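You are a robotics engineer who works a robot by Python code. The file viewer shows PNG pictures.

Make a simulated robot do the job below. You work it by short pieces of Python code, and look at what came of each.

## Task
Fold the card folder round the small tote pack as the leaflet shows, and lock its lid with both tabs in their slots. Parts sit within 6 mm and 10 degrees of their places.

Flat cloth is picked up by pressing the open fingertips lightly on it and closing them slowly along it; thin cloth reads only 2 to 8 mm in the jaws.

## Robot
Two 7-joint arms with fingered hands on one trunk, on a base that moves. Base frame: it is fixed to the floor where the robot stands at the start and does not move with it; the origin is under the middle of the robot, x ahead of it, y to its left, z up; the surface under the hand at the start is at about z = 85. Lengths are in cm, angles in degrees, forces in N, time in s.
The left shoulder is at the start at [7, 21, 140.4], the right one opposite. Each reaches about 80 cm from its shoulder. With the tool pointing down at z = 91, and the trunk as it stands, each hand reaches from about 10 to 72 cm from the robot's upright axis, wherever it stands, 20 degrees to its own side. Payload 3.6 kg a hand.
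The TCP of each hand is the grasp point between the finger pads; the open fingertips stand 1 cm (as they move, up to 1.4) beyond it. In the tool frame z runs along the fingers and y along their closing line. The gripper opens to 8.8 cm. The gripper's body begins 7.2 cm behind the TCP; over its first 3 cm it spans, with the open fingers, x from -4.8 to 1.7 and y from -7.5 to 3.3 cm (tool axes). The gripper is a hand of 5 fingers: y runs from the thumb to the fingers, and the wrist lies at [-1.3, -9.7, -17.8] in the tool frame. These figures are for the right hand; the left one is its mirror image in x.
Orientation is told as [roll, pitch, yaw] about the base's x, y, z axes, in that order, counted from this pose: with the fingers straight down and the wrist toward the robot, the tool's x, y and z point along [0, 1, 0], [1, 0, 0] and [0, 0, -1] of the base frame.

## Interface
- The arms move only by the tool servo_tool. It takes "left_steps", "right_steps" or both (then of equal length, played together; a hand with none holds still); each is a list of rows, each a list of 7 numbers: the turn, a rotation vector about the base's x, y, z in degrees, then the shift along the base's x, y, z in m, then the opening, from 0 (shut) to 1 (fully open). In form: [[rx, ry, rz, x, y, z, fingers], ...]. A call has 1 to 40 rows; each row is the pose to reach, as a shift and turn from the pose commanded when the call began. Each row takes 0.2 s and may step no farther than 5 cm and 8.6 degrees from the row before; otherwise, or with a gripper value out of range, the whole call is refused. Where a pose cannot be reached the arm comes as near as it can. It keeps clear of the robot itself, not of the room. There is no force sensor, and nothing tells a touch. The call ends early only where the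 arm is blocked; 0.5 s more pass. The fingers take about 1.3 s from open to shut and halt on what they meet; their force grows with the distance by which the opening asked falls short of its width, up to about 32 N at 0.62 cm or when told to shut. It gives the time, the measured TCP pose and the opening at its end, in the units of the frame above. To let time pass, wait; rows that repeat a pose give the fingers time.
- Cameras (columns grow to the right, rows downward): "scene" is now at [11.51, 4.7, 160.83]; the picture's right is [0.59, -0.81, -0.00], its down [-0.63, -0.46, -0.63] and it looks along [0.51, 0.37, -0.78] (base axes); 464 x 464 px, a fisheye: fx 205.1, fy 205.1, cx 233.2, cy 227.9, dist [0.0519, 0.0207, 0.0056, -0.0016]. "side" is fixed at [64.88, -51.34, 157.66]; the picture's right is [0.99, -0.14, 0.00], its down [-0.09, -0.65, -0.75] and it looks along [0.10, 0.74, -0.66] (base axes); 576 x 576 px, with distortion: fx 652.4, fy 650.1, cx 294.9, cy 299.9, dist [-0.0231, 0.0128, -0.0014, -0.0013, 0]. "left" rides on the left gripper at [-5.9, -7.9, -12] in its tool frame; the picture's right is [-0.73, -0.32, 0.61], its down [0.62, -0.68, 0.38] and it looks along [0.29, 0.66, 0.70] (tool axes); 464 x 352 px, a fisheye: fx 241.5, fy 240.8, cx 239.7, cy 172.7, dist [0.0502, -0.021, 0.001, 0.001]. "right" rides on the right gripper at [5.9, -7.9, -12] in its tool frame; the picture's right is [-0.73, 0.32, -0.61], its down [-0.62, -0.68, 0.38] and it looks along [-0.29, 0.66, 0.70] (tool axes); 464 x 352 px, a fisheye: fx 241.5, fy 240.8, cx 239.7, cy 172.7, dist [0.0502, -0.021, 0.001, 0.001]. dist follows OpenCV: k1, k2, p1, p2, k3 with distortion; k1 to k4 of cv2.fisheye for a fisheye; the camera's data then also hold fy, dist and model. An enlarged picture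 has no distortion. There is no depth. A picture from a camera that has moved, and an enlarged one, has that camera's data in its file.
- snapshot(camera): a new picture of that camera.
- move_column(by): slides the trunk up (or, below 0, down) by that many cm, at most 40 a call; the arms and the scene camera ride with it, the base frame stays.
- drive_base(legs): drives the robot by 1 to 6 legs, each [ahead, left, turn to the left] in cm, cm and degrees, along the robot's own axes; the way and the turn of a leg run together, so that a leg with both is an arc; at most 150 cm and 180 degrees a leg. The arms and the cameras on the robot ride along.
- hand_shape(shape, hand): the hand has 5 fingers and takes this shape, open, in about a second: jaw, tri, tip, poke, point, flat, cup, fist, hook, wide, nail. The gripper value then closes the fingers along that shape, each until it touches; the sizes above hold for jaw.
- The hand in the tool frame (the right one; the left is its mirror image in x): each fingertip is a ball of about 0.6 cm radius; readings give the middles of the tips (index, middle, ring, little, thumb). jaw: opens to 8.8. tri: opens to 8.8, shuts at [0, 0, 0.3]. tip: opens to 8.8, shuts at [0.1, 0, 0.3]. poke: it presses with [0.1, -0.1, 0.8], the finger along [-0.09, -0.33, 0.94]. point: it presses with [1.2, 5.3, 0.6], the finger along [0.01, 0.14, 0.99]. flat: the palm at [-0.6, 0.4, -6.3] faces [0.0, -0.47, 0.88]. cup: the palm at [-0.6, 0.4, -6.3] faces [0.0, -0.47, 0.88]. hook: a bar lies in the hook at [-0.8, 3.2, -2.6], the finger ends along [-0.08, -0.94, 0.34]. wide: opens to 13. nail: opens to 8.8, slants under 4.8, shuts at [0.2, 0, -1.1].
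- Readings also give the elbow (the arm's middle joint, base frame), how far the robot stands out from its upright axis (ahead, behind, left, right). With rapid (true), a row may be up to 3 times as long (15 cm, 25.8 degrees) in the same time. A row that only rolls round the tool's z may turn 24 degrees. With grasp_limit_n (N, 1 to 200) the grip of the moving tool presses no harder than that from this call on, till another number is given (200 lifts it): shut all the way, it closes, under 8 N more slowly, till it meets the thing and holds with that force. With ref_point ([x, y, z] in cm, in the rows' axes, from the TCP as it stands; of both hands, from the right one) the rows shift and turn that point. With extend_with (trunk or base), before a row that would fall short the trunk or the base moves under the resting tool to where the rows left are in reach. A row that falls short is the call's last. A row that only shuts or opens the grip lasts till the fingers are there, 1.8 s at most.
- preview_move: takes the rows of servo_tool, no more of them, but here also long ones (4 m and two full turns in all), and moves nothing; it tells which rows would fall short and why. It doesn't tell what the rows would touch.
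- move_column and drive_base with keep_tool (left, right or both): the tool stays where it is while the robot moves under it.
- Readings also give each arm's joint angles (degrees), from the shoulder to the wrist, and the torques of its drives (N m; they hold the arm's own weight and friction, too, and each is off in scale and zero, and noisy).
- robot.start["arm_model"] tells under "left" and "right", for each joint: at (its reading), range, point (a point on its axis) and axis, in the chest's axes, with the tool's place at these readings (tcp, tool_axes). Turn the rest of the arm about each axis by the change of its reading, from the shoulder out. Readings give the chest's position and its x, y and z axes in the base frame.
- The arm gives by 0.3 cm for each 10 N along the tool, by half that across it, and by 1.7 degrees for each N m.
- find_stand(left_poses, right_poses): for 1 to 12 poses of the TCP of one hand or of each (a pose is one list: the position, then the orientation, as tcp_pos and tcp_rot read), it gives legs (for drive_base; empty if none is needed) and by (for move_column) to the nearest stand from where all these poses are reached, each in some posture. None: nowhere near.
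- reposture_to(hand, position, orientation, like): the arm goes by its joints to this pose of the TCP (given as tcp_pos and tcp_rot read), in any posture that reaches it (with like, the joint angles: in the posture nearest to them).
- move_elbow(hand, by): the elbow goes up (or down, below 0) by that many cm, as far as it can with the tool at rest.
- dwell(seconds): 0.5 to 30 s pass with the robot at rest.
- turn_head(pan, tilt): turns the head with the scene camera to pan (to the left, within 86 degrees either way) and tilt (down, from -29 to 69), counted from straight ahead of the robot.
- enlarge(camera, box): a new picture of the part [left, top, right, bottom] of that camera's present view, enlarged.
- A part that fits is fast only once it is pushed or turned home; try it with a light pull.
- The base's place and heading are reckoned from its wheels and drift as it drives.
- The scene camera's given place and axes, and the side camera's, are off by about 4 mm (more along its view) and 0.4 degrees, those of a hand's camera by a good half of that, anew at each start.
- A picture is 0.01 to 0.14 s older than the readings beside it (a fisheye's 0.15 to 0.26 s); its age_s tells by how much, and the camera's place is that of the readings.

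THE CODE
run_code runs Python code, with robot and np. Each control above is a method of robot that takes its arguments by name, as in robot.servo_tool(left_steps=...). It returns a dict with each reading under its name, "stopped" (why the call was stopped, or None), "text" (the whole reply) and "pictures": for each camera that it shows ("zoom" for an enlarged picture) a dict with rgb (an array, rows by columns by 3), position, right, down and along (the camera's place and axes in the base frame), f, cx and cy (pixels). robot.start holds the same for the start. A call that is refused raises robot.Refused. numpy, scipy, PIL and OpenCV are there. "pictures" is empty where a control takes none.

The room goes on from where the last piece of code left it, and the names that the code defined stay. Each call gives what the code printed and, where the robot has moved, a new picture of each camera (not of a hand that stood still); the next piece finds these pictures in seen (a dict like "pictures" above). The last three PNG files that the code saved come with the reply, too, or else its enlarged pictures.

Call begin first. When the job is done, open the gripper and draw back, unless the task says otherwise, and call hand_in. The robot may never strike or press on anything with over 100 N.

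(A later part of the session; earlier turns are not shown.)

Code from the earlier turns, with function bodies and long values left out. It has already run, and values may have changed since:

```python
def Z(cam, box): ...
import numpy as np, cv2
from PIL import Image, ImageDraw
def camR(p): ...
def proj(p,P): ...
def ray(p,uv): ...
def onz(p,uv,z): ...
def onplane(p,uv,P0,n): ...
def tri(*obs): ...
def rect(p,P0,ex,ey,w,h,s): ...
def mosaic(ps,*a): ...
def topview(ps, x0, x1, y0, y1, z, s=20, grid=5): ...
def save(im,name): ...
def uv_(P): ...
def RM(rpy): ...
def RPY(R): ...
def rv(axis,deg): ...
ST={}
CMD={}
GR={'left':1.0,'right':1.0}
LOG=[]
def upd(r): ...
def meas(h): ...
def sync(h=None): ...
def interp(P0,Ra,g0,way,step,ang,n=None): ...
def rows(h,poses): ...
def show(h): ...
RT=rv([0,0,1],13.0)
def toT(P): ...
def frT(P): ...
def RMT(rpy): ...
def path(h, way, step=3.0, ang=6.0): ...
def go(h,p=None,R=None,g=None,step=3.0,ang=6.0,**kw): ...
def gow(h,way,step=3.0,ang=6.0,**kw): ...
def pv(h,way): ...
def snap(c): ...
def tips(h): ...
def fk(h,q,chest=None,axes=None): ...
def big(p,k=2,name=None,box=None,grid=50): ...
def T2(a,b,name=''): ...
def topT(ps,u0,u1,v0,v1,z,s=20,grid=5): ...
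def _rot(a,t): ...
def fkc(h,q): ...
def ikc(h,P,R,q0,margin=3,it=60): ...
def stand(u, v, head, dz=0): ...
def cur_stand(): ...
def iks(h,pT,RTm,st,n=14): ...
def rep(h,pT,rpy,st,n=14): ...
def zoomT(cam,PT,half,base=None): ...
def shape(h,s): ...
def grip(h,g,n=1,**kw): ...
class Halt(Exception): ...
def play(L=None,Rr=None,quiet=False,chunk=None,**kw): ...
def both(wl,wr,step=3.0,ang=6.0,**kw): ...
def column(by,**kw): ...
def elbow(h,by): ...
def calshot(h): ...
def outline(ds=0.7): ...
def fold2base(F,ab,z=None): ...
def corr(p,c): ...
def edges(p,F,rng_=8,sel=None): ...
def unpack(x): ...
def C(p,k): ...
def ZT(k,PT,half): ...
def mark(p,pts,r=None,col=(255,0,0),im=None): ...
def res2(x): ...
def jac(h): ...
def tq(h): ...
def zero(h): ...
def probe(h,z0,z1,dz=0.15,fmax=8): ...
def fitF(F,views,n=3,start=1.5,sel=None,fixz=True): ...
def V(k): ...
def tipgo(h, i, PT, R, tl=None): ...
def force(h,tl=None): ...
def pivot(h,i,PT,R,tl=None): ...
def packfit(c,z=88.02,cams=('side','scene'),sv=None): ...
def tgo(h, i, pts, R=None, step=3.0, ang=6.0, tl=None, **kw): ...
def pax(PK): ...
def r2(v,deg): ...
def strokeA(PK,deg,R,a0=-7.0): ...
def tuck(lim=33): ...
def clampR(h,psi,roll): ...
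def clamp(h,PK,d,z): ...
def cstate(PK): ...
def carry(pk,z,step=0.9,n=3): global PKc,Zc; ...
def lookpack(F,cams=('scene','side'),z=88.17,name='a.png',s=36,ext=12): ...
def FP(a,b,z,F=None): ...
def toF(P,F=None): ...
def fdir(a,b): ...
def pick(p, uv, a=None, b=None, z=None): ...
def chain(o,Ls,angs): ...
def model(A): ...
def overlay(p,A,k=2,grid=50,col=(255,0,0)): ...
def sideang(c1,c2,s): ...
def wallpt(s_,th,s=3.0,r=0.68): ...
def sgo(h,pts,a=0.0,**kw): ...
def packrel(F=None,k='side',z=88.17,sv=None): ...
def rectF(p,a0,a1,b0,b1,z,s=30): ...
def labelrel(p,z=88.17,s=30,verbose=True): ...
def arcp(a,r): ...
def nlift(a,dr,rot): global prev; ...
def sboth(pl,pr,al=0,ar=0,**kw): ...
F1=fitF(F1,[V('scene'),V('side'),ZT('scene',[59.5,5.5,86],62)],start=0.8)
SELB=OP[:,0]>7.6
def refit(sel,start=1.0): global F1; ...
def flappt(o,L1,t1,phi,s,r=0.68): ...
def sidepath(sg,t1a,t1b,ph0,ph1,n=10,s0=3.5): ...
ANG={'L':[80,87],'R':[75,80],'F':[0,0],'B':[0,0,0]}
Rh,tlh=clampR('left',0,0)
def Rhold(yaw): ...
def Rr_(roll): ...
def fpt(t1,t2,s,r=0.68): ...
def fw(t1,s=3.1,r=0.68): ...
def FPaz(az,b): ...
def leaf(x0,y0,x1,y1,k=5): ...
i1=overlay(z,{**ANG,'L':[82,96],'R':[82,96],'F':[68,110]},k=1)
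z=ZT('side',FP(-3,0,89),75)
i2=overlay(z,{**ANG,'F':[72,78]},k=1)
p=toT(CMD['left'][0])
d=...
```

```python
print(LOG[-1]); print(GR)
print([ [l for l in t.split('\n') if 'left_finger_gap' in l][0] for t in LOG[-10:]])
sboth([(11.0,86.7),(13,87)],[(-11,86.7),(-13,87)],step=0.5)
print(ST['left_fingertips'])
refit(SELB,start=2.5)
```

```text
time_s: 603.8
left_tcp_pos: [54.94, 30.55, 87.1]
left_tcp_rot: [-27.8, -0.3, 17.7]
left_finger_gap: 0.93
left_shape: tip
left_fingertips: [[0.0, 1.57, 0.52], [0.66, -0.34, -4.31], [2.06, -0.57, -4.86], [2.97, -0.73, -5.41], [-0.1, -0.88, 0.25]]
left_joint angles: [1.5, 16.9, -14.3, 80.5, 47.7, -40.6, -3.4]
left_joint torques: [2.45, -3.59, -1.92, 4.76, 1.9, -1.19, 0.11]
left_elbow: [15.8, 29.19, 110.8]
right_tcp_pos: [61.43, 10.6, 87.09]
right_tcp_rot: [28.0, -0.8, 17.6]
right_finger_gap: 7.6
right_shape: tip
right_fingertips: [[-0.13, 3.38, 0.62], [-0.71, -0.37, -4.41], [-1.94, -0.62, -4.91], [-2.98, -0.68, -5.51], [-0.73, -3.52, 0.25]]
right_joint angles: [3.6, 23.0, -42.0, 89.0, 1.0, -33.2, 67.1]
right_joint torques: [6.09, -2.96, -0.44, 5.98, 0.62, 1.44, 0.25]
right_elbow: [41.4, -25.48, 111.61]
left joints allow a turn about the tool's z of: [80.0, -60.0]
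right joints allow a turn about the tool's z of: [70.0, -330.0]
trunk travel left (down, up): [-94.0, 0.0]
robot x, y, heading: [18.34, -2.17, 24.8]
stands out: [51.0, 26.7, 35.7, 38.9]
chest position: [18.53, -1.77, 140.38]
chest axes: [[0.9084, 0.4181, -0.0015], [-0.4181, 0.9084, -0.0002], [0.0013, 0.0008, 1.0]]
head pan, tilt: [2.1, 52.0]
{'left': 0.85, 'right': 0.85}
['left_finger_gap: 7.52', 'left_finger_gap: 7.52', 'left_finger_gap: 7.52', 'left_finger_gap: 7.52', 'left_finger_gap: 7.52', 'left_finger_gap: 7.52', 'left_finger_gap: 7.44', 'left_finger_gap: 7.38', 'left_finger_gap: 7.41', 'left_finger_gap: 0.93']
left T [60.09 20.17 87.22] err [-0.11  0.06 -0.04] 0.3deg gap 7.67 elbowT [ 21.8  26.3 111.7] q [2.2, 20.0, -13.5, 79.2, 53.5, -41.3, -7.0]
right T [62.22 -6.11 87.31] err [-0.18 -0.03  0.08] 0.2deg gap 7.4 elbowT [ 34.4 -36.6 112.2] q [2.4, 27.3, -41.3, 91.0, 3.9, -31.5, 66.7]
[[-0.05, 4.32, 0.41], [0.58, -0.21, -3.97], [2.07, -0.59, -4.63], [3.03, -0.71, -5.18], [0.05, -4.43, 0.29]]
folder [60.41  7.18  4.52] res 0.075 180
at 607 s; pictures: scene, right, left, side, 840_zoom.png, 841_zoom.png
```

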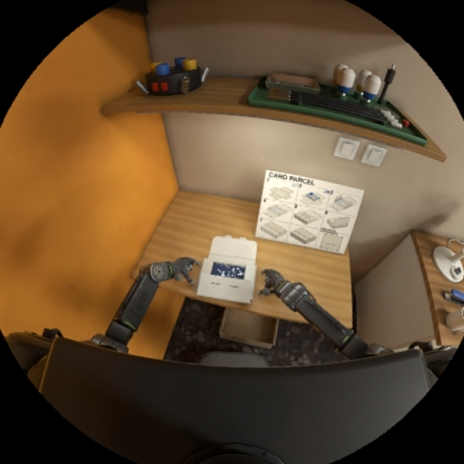

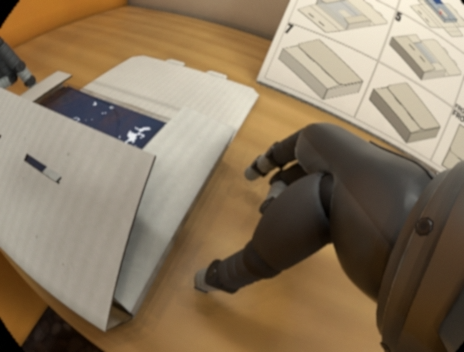

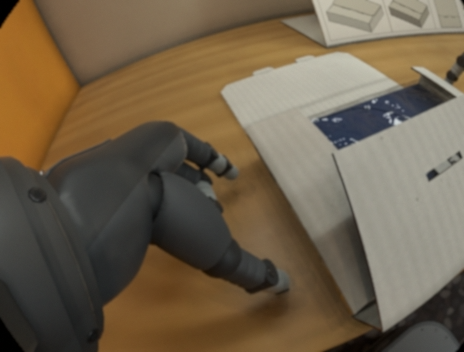

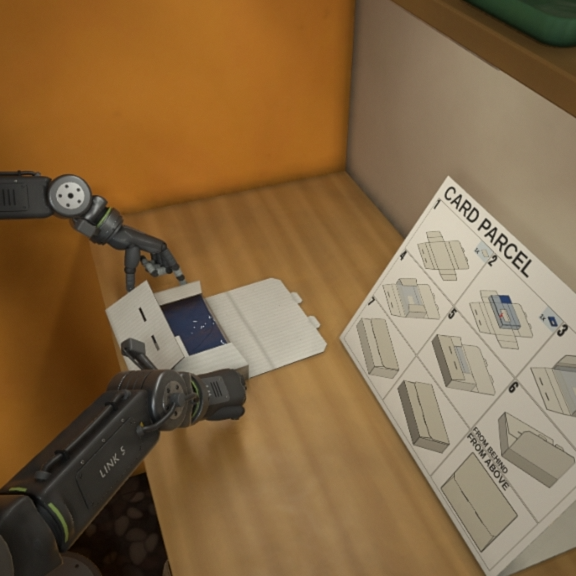

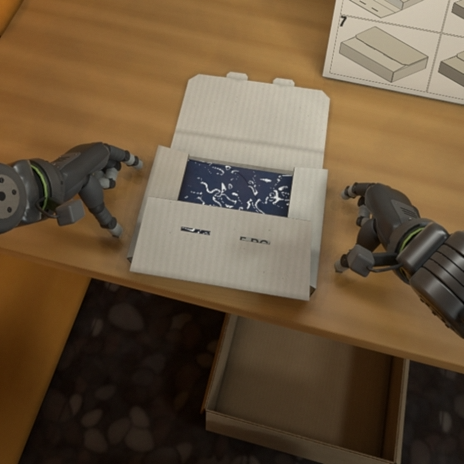

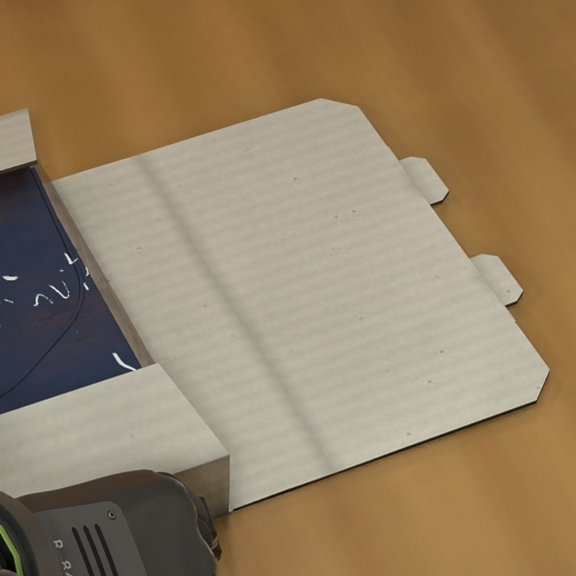

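```python
grip('left',1.0); grip('right',1.0)
CL={'left':clampR('left',0,-28),'right':clampR('right',0,28)}
sboth([(11.6,86.9)],[(-11.6,86.9)],step=0.7,quiet=True); zero('left'); zero('right')
for d in np.arange(10.8,9.9,-0.15):
    sboth([(d,86.9)],[(-d,86.9)],quiet=True); f=force('left'),force('right'); print('%.2f'%d,*f,ST['left_finger_gap'],ST['right_finger_gap'])
    if min(-f[0][1],f[1][1])>3.2: break
DD=d; Fa=F1.copy(); Fb=np.r_[56.8,7.0,2.0,F1[3:]]
def slide(Fa,Fb,d,z,n=6,step=0.6):
    global F1
    w={'left':[],'right':[]}
    for s in np.linspace(0,1,n+1)[1:]:
        G=Fa+(Fb-Fa)*s
        for h,sg in(('left',1),('right',-1)):
            R=rv([0,0,1],G[2])@CL[h][0]; w[h].append((tipgo(h,0,FP(0,sg*d,z,G),R,CL[h][1]),R,None))
    both(w['left'],w['right'],step=step,ang=1.5); F1=Fb.copy()
slide(Fa,Fb,DD,86.9)
sboth([(11.2,86.9),(13,87.2),(17,93)],[(-11.2,86.9),(-13,87.2),(-17,93)],step=0.6)
refit(SELB,start=2.0)
z=ZT('scene',FP(5,0,88),30); save(rectF(z,-2,10,-10,10,88.1,s=50),'a.png')
```

```text
10.80 [-2.6  0.3  2.8] [ 0.7  2.1 -1. ] 8.0 8.53
10.65 [-0.  -0.7  0.4] [ 0.3  2.6 -1.2] 8.12 8.04
10.50 [-0.6 -1.   1.4] [-1.   0.9  1.3] 8.12 7.82
10.35 [-1.  -1.5  1.8] [-0.7  2.1 -0.6] 7.86 7.59
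10.20 [ 0.5 -3.1 -1.3] [-0.5  2.8 -0.8] 7.71 7.58
10.05 [ 0.4 -4.6  0.4] [-1.   4.5 -0.8] 7.53 7.58
left T [56.52 17.42 87.19] err [-0.08  0.25  0.08] 0.3deg gap 7.79 elbowT [ 18.4  26.  111.2] q [-4.8, 20.5, -14.3, 86.7, 51.8, -39.5, -6.3]
right T [57.12 -3.31 87.11] err [-0.14 -0.21  0.08] 0.5deg gap 7.74 elbowT [ 29.  -34.  110.9] q [-7.2, 19.9, -37.3, 96.0, -9.7, -35.0, 69.6]
left T [56.16 24.04 93.28] err [-0.2  -0.08  0.07] 0.2deg gap 8.78 elbowT [ 16.9  30.5 113.1] q [-6.0, 29.5, -7.6, 95.0, 59.2, -47.6, -4.4]
right T [ 57.46 -10.01  92.97] err [-0.04  0.04 -0.16] 0.4deg gap 8.06 elbowT [ 29.  -41.8 114.5] q [-11.2, 35.0, -33.8, 112.8, -0.3, -40.2, 70.8]
folder [57.28  7.29  1.29] res 0.074 177
at 630 s; pictures: scene, right, left, side, a.png
```

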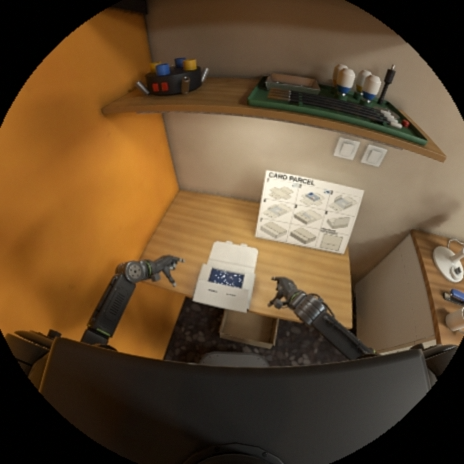

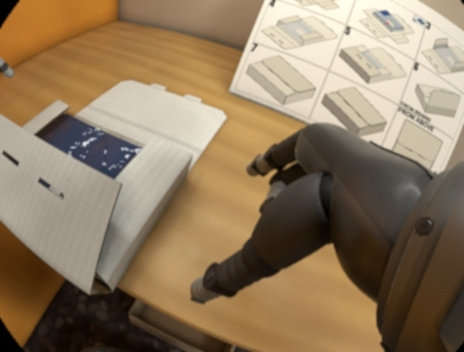

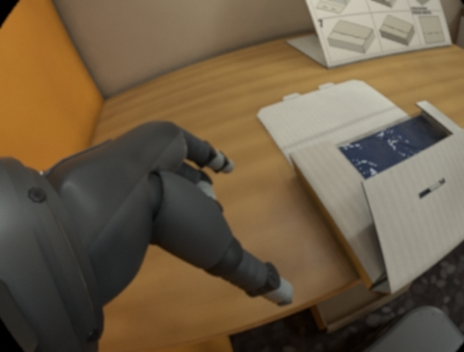

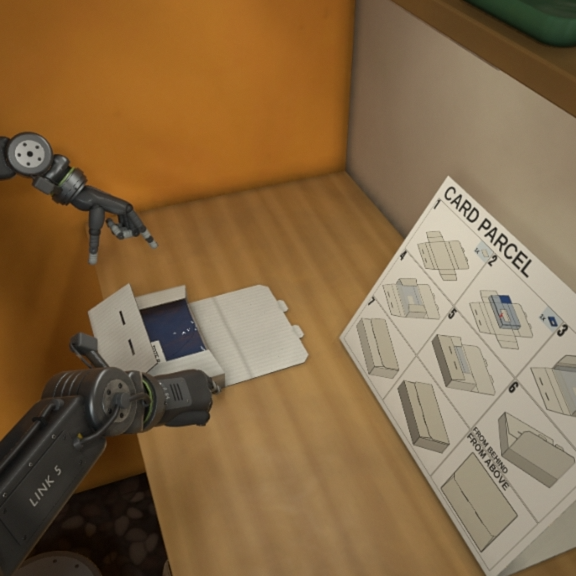

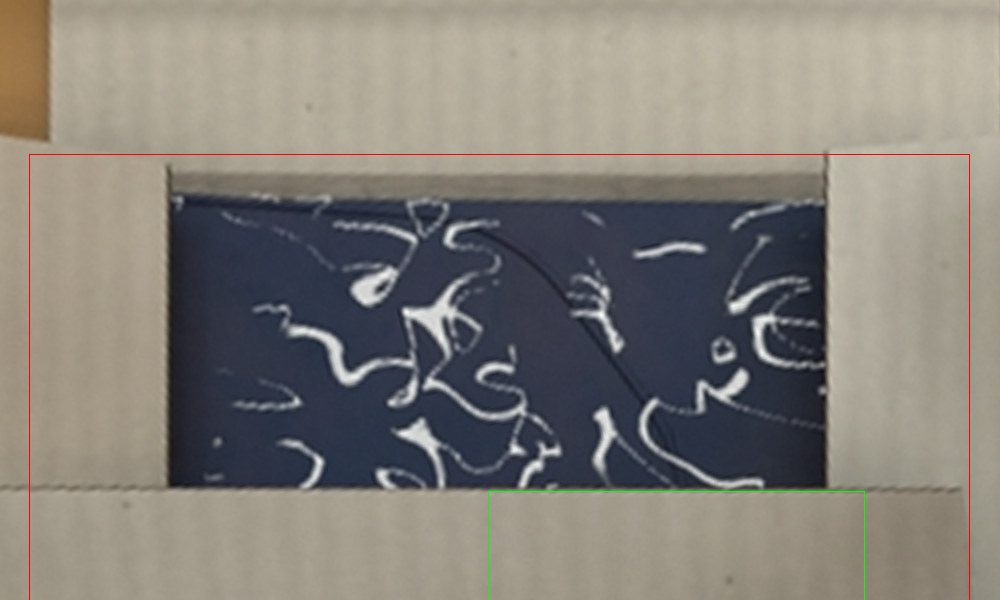

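```python
import os
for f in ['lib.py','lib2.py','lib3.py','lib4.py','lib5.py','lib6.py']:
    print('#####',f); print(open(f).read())
p=V('scene'); save(overlay(p,ANG,2),'a.png')
p=ZT('side',FP(6,0,88),150); save(overlay(p,ANG,1),'b.png')
```

```text
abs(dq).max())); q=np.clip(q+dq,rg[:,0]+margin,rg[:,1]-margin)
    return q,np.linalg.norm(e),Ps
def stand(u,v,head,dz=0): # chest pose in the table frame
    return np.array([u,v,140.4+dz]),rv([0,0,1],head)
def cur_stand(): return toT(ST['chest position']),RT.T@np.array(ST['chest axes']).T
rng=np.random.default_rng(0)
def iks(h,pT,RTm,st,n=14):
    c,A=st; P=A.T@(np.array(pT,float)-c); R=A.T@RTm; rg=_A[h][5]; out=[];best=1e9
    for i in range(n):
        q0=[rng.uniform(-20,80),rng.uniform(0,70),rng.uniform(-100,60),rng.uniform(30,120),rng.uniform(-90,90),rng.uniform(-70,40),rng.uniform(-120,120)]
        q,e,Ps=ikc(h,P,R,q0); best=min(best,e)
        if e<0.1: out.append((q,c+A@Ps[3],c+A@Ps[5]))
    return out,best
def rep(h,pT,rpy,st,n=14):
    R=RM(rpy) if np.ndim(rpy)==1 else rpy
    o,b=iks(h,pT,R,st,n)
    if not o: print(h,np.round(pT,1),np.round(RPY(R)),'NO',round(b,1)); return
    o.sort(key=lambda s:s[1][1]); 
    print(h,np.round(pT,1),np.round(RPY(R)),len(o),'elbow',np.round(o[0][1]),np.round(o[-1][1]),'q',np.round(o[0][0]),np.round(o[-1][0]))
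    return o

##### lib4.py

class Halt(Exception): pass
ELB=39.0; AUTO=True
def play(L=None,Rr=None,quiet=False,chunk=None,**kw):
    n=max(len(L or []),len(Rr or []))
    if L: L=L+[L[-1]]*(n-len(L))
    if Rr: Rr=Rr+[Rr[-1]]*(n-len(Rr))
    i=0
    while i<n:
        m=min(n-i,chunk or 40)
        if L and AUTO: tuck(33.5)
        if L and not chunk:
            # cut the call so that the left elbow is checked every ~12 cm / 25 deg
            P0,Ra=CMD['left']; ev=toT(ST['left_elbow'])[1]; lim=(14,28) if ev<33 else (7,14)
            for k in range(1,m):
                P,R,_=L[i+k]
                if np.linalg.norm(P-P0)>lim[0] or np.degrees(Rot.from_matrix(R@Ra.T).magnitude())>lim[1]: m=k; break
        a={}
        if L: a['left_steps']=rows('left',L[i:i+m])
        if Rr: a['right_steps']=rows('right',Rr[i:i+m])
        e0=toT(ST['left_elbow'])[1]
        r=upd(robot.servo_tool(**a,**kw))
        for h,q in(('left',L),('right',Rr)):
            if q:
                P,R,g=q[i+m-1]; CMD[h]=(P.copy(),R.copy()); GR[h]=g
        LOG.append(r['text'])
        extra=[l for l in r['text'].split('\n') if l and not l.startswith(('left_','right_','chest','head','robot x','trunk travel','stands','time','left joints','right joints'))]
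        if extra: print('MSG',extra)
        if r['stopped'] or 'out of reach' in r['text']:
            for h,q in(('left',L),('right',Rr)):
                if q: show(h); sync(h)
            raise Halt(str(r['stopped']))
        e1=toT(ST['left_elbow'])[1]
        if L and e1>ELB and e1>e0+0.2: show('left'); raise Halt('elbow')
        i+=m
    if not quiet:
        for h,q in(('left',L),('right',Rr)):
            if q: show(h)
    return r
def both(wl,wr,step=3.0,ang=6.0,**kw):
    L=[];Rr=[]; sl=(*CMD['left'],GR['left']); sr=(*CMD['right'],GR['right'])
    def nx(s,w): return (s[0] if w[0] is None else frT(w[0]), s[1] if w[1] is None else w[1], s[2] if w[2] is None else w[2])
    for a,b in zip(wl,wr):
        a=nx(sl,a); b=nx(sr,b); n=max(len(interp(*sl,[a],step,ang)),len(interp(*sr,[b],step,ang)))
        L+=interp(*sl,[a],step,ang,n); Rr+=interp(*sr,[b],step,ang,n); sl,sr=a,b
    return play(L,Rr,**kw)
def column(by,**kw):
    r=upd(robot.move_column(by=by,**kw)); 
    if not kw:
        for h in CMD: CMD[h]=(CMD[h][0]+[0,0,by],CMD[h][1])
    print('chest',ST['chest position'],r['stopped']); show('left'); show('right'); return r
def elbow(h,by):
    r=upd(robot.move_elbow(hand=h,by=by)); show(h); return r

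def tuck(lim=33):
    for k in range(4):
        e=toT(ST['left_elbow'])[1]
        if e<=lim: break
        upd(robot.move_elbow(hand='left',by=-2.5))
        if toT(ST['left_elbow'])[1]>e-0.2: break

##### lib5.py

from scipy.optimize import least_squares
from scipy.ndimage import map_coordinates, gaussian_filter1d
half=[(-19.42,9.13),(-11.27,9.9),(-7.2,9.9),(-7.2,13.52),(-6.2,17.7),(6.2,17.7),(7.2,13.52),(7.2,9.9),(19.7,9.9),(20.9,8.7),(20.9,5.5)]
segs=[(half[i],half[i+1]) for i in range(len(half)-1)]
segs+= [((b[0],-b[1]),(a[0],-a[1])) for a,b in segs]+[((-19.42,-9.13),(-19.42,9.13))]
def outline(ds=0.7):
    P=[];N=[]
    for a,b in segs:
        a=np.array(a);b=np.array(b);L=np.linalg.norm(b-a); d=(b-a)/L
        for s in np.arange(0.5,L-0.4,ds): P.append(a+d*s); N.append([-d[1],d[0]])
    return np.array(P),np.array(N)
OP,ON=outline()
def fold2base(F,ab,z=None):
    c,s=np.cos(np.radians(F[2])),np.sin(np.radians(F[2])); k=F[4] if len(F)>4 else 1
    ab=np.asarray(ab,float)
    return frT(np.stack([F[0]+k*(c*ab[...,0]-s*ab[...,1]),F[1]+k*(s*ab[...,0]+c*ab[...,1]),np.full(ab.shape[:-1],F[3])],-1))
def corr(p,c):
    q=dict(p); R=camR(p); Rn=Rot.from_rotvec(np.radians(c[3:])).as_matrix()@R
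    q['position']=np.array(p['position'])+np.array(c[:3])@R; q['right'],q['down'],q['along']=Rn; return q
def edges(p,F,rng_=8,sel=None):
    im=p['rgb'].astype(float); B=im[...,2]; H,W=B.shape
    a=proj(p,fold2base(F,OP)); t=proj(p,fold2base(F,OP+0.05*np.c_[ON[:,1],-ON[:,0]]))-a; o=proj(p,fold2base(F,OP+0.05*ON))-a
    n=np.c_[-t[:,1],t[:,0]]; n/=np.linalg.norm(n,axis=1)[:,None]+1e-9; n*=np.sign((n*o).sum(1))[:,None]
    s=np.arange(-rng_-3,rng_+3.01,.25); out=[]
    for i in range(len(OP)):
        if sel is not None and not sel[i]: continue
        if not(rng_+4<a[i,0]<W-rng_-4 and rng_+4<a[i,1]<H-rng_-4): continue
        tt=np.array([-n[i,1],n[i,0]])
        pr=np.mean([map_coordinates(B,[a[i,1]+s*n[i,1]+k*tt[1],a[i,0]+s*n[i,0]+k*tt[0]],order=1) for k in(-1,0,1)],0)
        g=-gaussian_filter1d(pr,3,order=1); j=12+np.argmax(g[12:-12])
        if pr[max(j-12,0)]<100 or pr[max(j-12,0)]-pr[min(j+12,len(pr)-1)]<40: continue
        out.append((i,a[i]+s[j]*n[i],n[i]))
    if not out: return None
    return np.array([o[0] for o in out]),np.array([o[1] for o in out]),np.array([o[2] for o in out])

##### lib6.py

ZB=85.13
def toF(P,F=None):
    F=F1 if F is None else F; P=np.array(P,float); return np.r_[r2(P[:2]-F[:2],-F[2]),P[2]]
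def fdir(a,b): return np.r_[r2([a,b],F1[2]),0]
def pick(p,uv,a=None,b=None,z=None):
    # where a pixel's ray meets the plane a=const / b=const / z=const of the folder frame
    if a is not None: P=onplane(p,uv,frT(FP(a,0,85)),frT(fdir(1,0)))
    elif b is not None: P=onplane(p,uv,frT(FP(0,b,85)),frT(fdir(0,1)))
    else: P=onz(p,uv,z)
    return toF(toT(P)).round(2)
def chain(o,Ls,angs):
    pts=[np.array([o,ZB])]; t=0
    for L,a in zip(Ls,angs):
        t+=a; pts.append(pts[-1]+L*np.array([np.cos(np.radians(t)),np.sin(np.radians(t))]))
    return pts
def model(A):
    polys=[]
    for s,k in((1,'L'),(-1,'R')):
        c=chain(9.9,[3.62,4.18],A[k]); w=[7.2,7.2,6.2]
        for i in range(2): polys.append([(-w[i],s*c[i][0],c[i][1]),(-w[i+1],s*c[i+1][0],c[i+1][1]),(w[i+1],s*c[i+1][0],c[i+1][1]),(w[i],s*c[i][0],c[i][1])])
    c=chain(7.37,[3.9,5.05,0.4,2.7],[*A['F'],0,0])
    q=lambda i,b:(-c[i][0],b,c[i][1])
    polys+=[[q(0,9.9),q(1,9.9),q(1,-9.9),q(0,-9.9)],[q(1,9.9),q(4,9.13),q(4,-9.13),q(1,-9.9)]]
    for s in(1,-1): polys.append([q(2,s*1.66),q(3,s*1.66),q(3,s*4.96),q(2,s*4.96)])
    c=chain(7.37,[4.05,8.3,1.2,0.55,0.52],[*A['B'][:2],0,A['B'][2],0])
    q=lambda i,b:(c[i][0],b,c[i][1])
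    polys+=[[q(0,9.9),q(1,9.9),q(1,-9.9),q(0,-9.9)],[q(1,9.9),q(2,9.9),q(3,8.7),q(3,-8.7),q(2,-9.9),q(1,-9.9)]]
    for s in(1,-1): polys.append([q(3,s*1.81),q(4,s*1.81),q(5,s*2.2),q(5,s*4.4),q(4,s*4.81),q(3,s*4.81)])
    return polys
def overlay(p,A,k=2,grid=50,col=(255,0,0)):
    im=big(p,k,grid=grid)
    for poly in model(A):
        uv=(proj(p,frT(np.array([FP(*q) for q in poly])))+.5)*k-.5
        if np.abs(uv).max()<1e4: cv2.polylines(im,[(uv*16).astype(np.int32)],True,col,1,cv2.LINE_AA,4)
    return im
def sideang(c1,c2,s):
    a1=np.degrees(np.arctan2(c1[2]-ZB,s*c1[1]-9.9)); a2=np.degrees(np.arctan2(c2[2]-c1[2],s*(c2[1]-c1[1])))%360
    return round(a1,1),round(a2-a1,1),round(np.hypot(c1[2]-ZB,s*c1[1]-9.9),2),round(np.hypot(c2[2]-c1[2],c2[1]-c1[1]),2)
at 632 s; pictures: a.png, b.png
```

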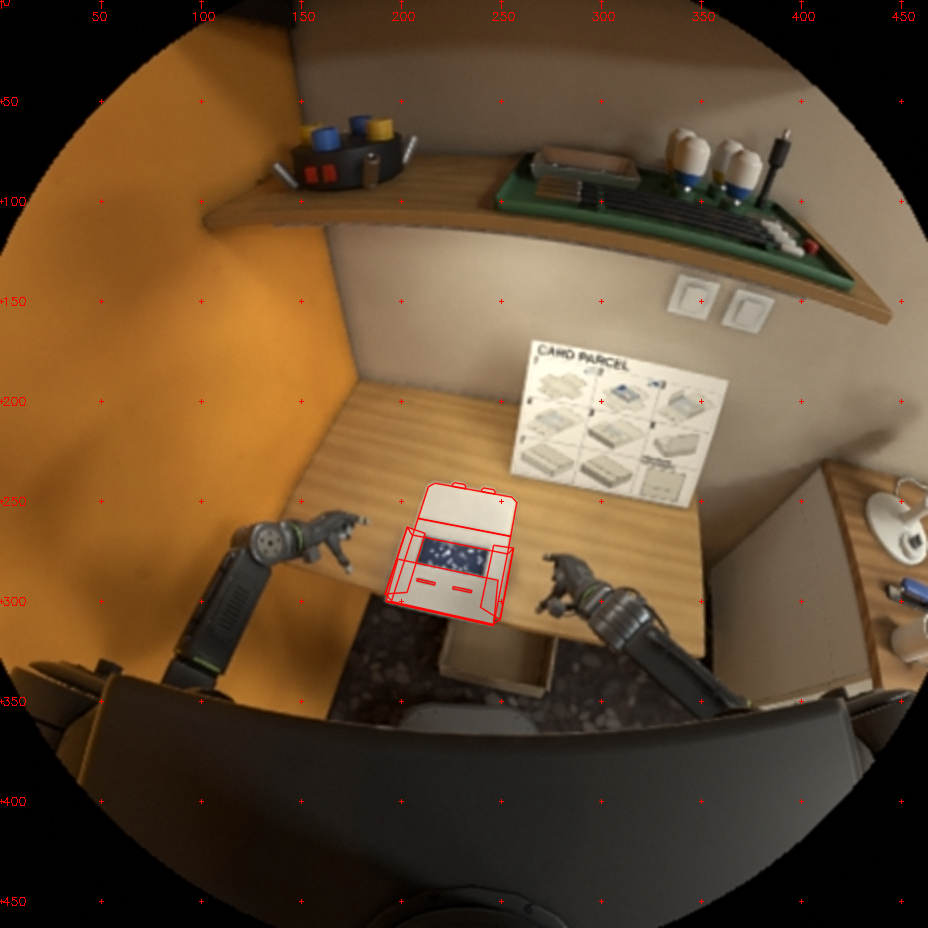

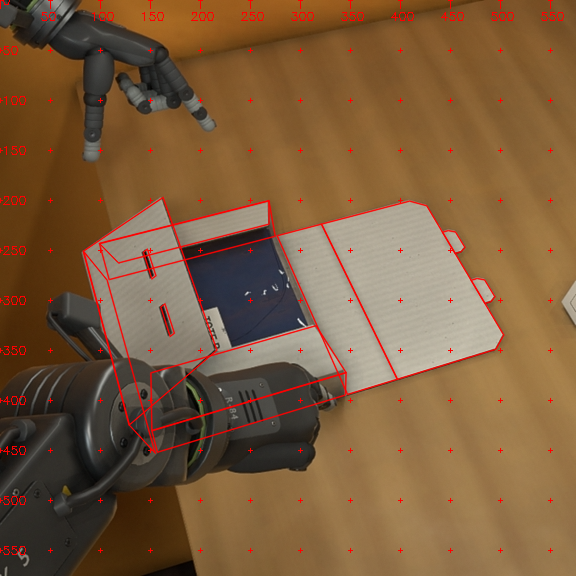

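View /leaf.png

```text
The path /leaf.png does not exist. Please provide a valid path.
```

```python
print(os.getcwd())
z=robot.enlarge(camera='scene',box=[252,205,360,258])['pictures']['zoom']; save(z['rgb'],'a.png')
save(np.array(Image.open('leaf.png').convert('RGB')),'b.png')
print(ST['left_fingertips'],ST['right_fingertips']); show('left'); show('right'); print(ST['chest position'])
```

```text
/workdir/runs/start0
[[-0.03, 5.01, 0.23], [0.58, -0.21, -3.97], [2.07, -0.59, -4.63], [3.03, -0.71, -5.18], [-0.01, -5.11, 0.07]] [[0.01, 4.69, 0.33], [-0.7, -0.3, -4.01], [-2.1, -0.6, -4.73], [-3.06, -0.66, -5.27], [0.02, -4.99, 0.13]]
left T [56.16 24.04 93.28] err [-0.2  -0.08  0.07] 0.2deg gap 8.78 elbowT [ 16.9  30.5 113.1] q [-6.0, 29.5, -7.6, 95.0, 59.2, -47.6, -4.4]
right T [ 57.46 -10.01  92.97] err [-0.04  0.04 -0.16] 0.4deg gap 8.06 elbowT [ 29.  -41.8 114.5] q [-11.2, 35.0, -33.8, 112.8, -0.3, -40.2, 70.8]
[18.46, -1.78, 140.49]
at 634 s; pictures: a.png, b.png
```

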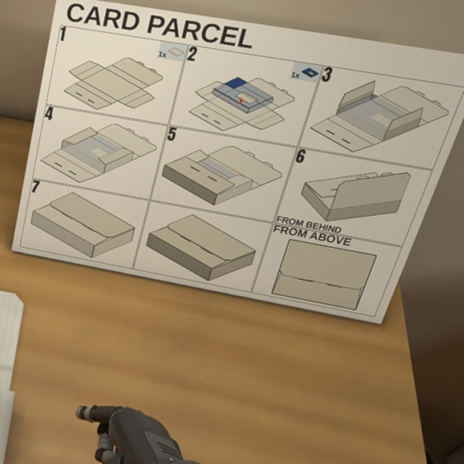

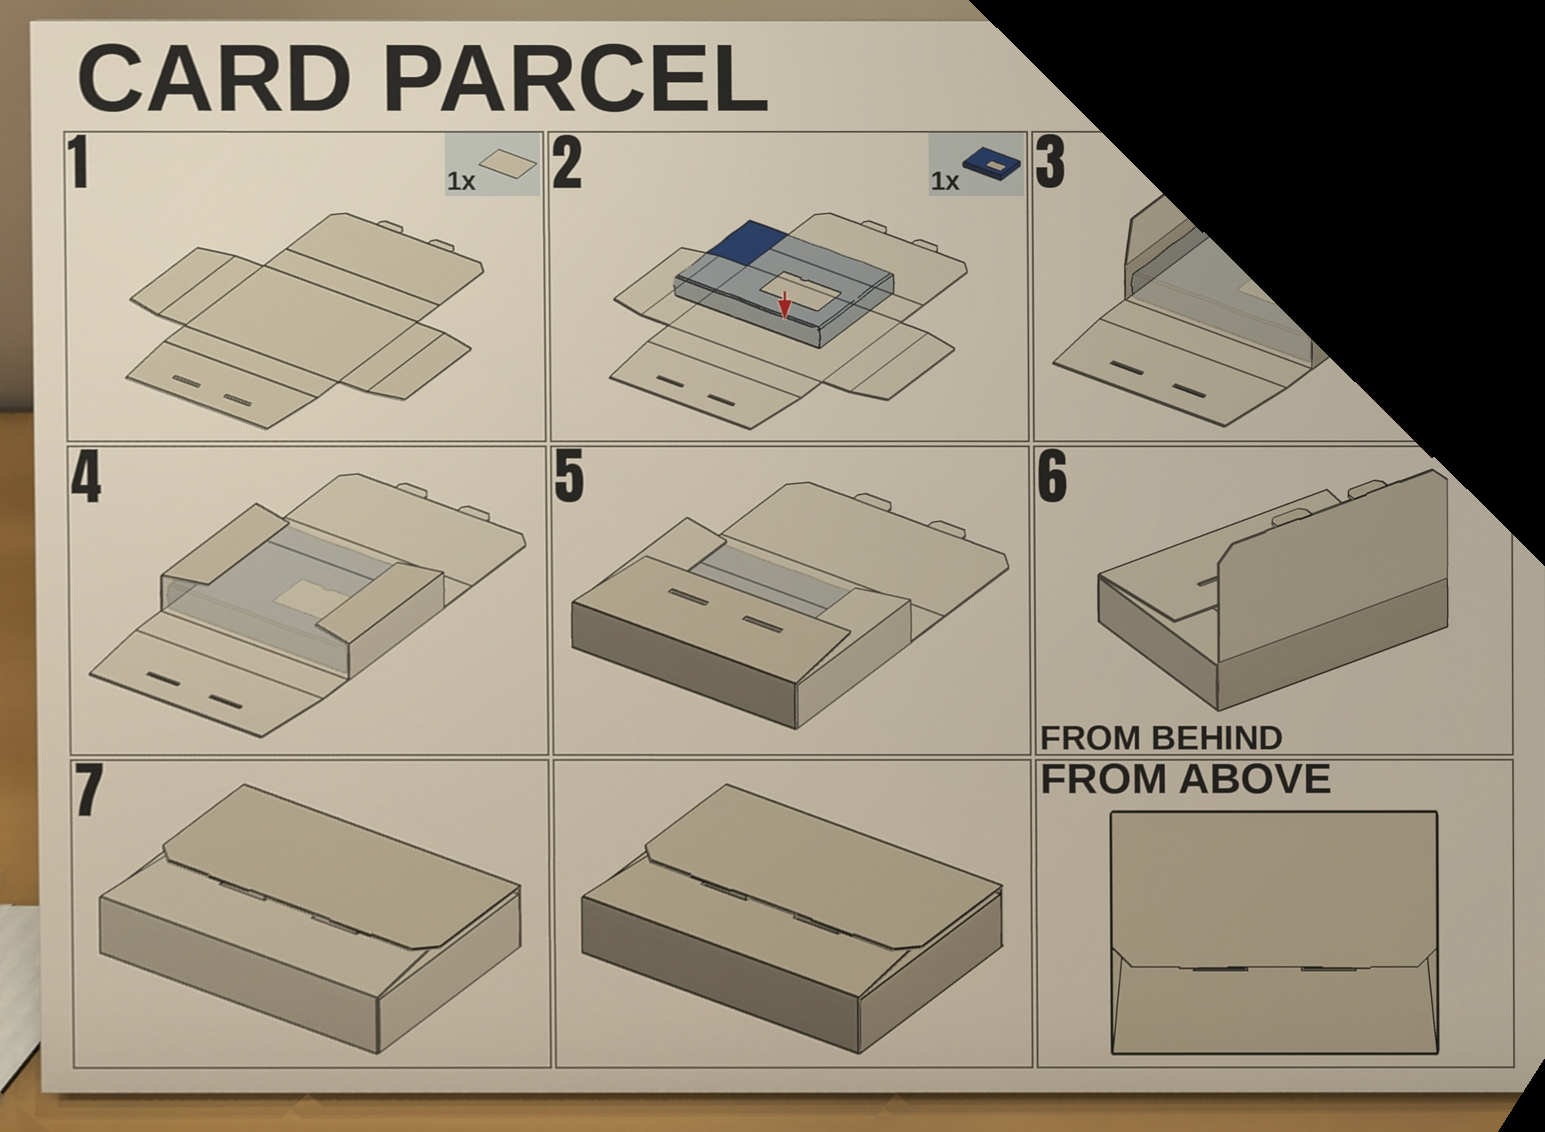

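```python
def stz(dz):
    c,A=cur_stand(); return np.array([c[0],c[1],140.4+dz]),A
RN=RT@rv([0,0,1],90+F1[2])@RM([0,-6,0])
bax=frT(fdir(0,1))
for dz in(-4,-7,-10):
    print('dz',dz)
    rep('left',FP(4.6,0.3,88.3),RT.T@Rhold(-75+F1[2]),stz(dz))
    for th in(0,25,50):
        t=np.radians(th); R=rv(bax,-th)@RN
        rep('right',FP(7.37+9.6*np.cos(t),-8.5,86+9.6*np.sin(t)),RT.T@R,stz(dz))
print(RPY(RT.T@Rhold(-75+F1[2])), RPY(RT.T@CMD['left'][1]), RPY(RT.T@CMD['right'][1]))
```

```text
dz -4
left [61.9  7.7 88.3] [ -0.  -0. -73.] 12 elbow [ 31.  21. 108.] [ 40.  33. 121.] q [ 19.   7. -23.  77.  48. -76. -69.] [ 56.  29. -96.  77.  98. -33. -53.]
right [74.4 -0.8 86. ] [ 0. -6. 91.] 12 elbow [ 53. -22. 118.] [ 53. -15. 121.] q [ 53.   9. -80.  25. 122. -49. -94.] [  61.  -13.  120.   25.  -62.  -62. -120.]
right [73.5 -0.8 90.1] [-25.  -5.  94.] 13 elbow [ 52. -34. 118.] [ 39. -14. 109.] q [  48.   30.  -80.   73. -103.   21.  122.] [  19.  -17.   17.   73.   25.  -70. -109.]
right [71.  -0.9 93.4] [-50.  -4.  96.] 12 elbow [ 48. -37. 116.] [ 31. -18. 107.] q [ 37.  36. -76.  92.  -6. -19.  -1.] [   1.  -13.    3.   92.   37.  -51. -121.]
dz -7
left [61.9  7.7 88.3] [ -0.  -0. -73.] 12 elbow [ 32.  24. 106.] [ 40.  34. 120.] q [ 21.  14. -31.  83.  54. -75. -61.] [ 61.  32. -98.  83.  96. -34. -47.]
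right [74.4 -0.8 86. ] [ 0. -6. 91.] 13 elbow [ 55. -26. 117.] [ 49. -21. 111.] q [ 57.  17. -88.  41. 124. -44. -84.] [ 38.   1. -11.  41.  51. -70. -85.]
right [73.5 -0.8 90.1] [-25.  -5.  94.] 14 elbow [ 52. -35. 115.] [ 39. -14. 107.] q [ 48.  32. -77.  79.  70. -26. -52.] [  19.  -18.   15.   79.   23.  -75. -105.]
right [71.  -0.9 93.4] [-50.  -4.  96.] 14 elbow [ 49. -38. 114.] [ 31. -21. 103.] q [ 41.  39. -79.  98.  -3. -23.  -1.] [   1.   -6.   -5.   98.   35.  -51. -108.]
dz -10
left [61.9  7.7 88.3] [ -0.  -0. -73.] 13 elbow [ 32.  25. 104.] [ 41.  35. 119.] q [ 23.  16. -32.  88.  56. -78. -56.] [  65.   34. -100.   88.   96.  -35.  -43.]
right [74.4 -0.8 86. ] [ 0. -6. 91.] 12 elbow [ 55. -29. 116.] [ 49. -22. 107.] q [ 60.  22. -88.  51. -61.  43. 104.] [ 37.   3. -15.  51.  53. -74. -78.]
right [73.5 -0.8 90.1] [-25.  -5.  94.] 13 elbow [ 54. -36. 117.] [ 39. -18. 103.] q [ 59.  36. -89.  84.  70. -22. -40.] [ 18. -10.   4.  84.  30. -75. -93.]
right [71.  -0.9 93.4] [-50.  -4.  96.] 14 elbow [ 50. -39. 114.] [ 31. -17. 101.] q [ 47.  41. -83. 103.  -0. -27.   2.] [   2.  -15.    2.  103.   31.  -61. -113.]
[-9.11814147e-04 -3.23239830e-01 -7.33833123e+01] [-28.00309812  -1.10854683   2.32024497] [28.00317154 -0.82670759  1.56039695]
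at 634 s; pictures: none, as the robot has not moved
```

```python
go('left',[58,24,104]); go('right',[60,-10,104])
go('right',[64,-8,104],RN,0.4); shape('right','nail'); grip('right',0.4)
go('left',FP(4.6,3,105),Rhold(-75+F1[2]),0.68)
column(-7)
tgo('right',4,[FP(17,-10.6,90)],RN)
tgo('left',0,[FP(4.6,0.3,96)],Rhold(-75+F1[2]),tl=tlh)
print(np.array([toF(t) for t in tips('left')]).round(2)); print(np.array([toF(t) for t in tips('right')]).round(2)); print(ST['right_fingertips'])
p=ZT('scene',FP(8,0,88),80); save(overlay(p,ANG,2),'a.png')
p=ZT('side',FP(8,0,88),150); save(overlay(p,ANG,1),'b.png')
```

```text
left T [ 57.99  24.1  104.02] err [-0.01  0.1   0.02] 0.2deg gap 8.78 elbowT [ 18.4  33.3 114.9] q [-2.0, 34.8, -4.3, 110.6, 56.2, -60.9, 12.1]
right T [ 59.77 -10.23 104.12] err [-0.23 -0.23  0.12] 0.4deg gap 8.06 elbowT [ 33.5 -43.8 116.4] q [-4.0, 42.0, -30.5, 130.1, 11.7, -58.6, 70.5]
right T [ 63.96  -7.99 104.01] err [-0.04  0.01  0.01] 0.1deg gap 3.57 elbowT [ 48.2 -42.9 124.9] q [42.2, 49.2, -63.3, 102.7, 86.9, -50.1, -43.5]
left T [ 61.85  10.29 105.12] err [ 0.04 -0.1   0.12] 0.4deg gap 5.88 elbowT [ 34.  32. 118.] q [32.6, 28.7, -40.7, 97.6, 68.8, -77.1, -44.6]
chest [18.67, -1.74, 133.42] None
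left T [61.81 10.2  98.15] err [-0.   -0.2   0.15] 0.4deg gap 5.88 elbowT [ 34.   32.4 111.1] q [32.7, 28.7, -40.8, 97.4, 68.9, -76.8, -44.7]
right T [63.94 -8.08 97.24] err [-0.06 -0.08  0.24] 0.2deg gap 3.54 elbowT [ 48.5 -43.2 118. ] q [41.9, 49.3, -62.9, 102.9, 86.7, -50.3, -43.3]
right T [74.49 -0.44 89.32] err [ 0.03 -0.01  0.15] 0.4deg gap 3.54 elbowT [ 52.9 -28.  114.8] q [48.7, 19.4, -61.0, 52.9, 93.5, -54.1, -70.2]
left T [61.94  7.73 96.35] err [0.06 0.05 0.08] 0.4deg gap 5.88 elbowT [ 34.9  32.3 111.9] q [36.1, 28.9, -49.7, 95.7, 69.5, -70.0, -41.8]
[[  5.53  -3.18  96.04]
 [  5.36   0.79 100.28]
 [  6.51   1.52 100.96]
 [  7.35   1.78 101.49]
 [  3.71   3.97  96.18]]
[[ 16.97  -6.01  90.7 ]
 [ 17.79  -8.93  93.12]
 [ 19.12  -9.27  93.74]
 [ 20.1   -9.39  94.46]
 [ 17.06 -10.66  90.12]]
[[0.07, 2.3, -1.17], [-0.75, -0.34, -3.89], [-2.08, -0.62, -4.54], [-3.06, -0.66, -5.27], [0.0, -2.39, -1.09]]
at 658 s; pictures: scene, right, left, side, a.png, b.png
```

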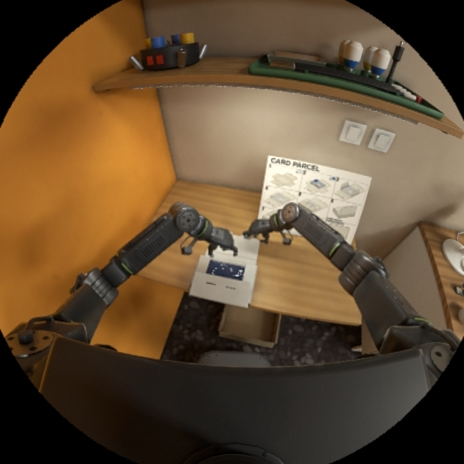

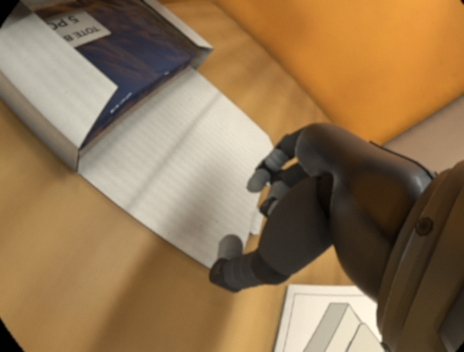

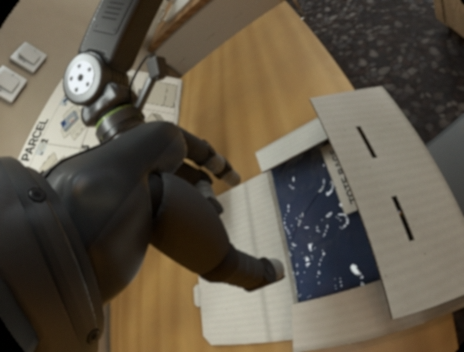

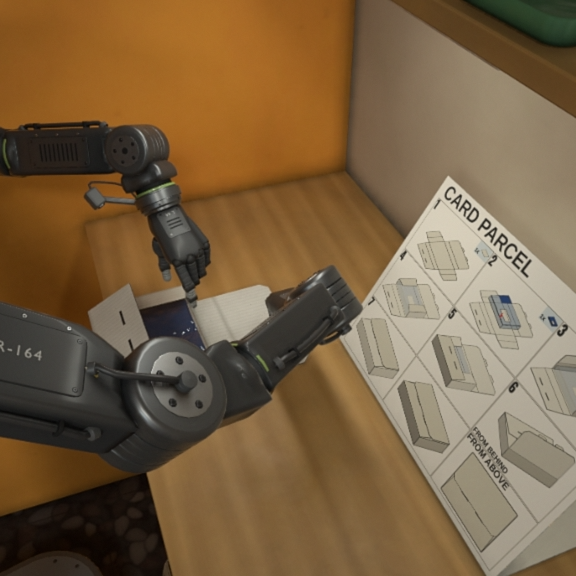

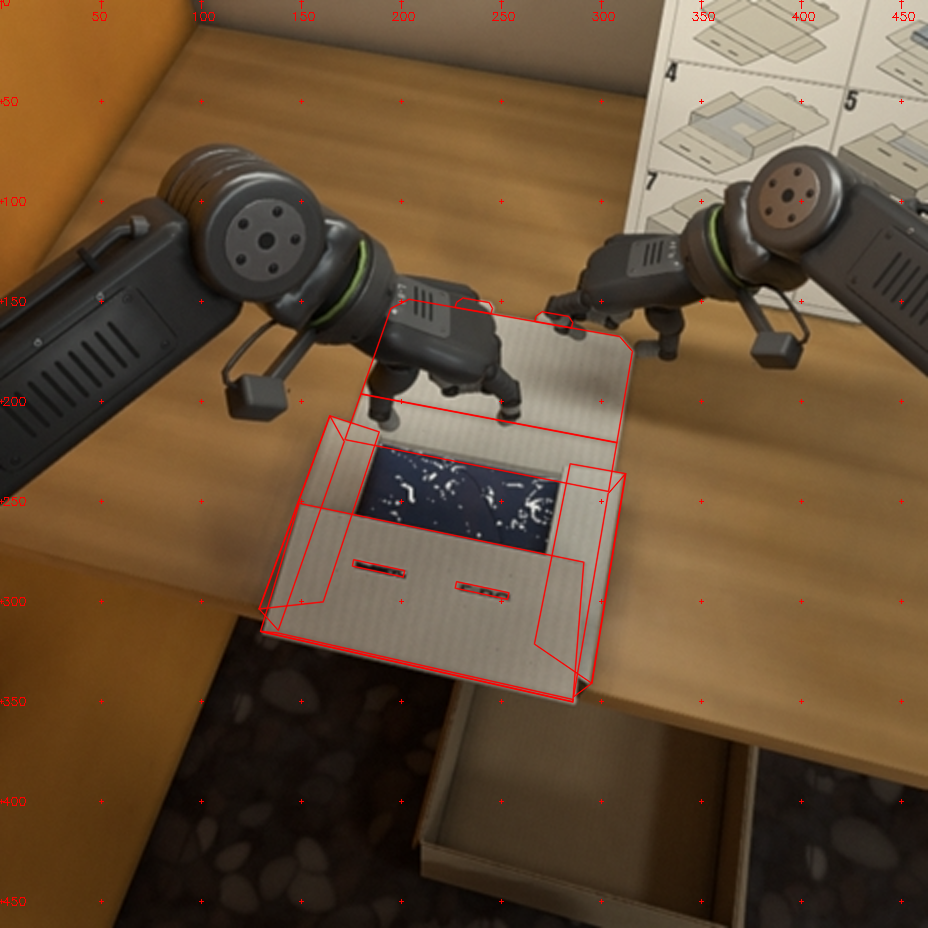

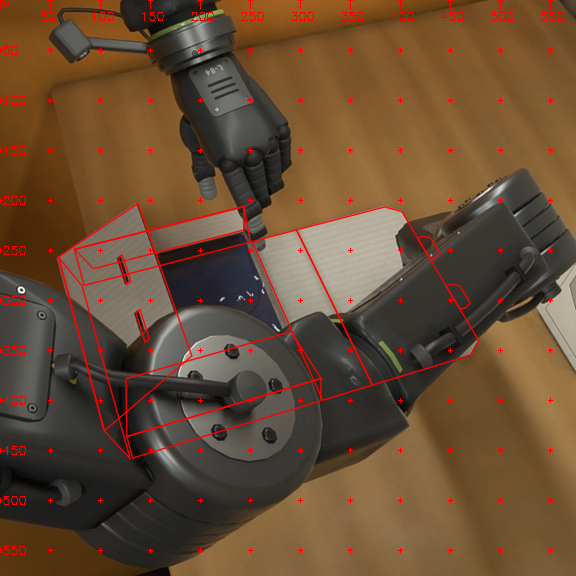

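```python
RH=Rhold(-75+F1[2])
tgo('left',0,[FP(4.6,0.3,89.4)],RH,tl=tlh,step=1.5); zero('left')
for z in(88.8,88.4,88.15):
    tgo('left',0,[FP(4.6,0.3,z)],RH,tl=tlh,quiet=True); print(z,force('left'),[toF(t).round(2) for t in tips('left')[[0,4]]])
grip('right',0.36)
tgo('right',4,[FP(17,-10.9,86.4)],RN,step=1.5); zero('right')
for z in(86.0,85.8,85.65,85.5):
    tgo('right',4,[FP(17,-10.9,z)],RN,quiet=True); f=force('right',4); print(z,f,[toF(t).round(2) for t in tips('right')[[0,4]]])
    if f[2]<-2.5: break
p=ZT('right',FP(17,-9.9,85.3),60); save(overlay(p,ANG,2),'a.png')
p=ZT('scene',FP(15,-7,86),40); save(overlay(p,ANG,2),'b.png')
```

```text
left T [61.84  7.47 89.73] err [-0.04 -0.2   0.06] 0.5deg gap 5.88 elbowT [ 34.1  30.7 110.3] q [32.0, 26.1, -51.6, 86.4, 68.1, -63.2, -49.7]
88.8 [ 0.1  0.1 -0.5] [array([ 5.54, -3.36, 88.95]), array([ 3.71,  3.79, 89.07])]
88.4 [ 0.1  0.4 -2.6] [array([ 5.53, -3.35, 88.54]), array([ 3.7 ,  3.79, 88.66])]
88.15 [ 0.1  1.4 -7.2] [array([ 5.51, -3.46, 88.53]), array([ 3.67,  3.68, 88.67])]
right T [74.61 -1.4  85.53] err [ 0.01 -0.3   0.04] 0.4deg gap 3.14 elbowT [ 52.5 -25.9 114.1] q [47.1, 14.8, -58.5, 41.1, 95.7, -53.6, -80.8]
86.0 [-0.3 -0.2  0.4] [array([16.95, -6.66, 86.13]), array([ 16.89, -11.07,  85.94])]
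85.8 [-0.4 -0.   0.3] [array([17.02, -6.56, 86.09]), array([ 16.97, -10.96,  85.9 ])]
85.65 [-0.4 -0.2  0.1] [array([17.04, -6.39, 85.94]), array([ 16.98, -10.79,  85.75])]
85.5 [-0.3  0.2 -0.8] [array([16.99, -6.45, 85.93]), array([ 16.94, -10.85,  85.74])]
at 667 s; pictures: scene, right, left, side, a.png, b.png
```

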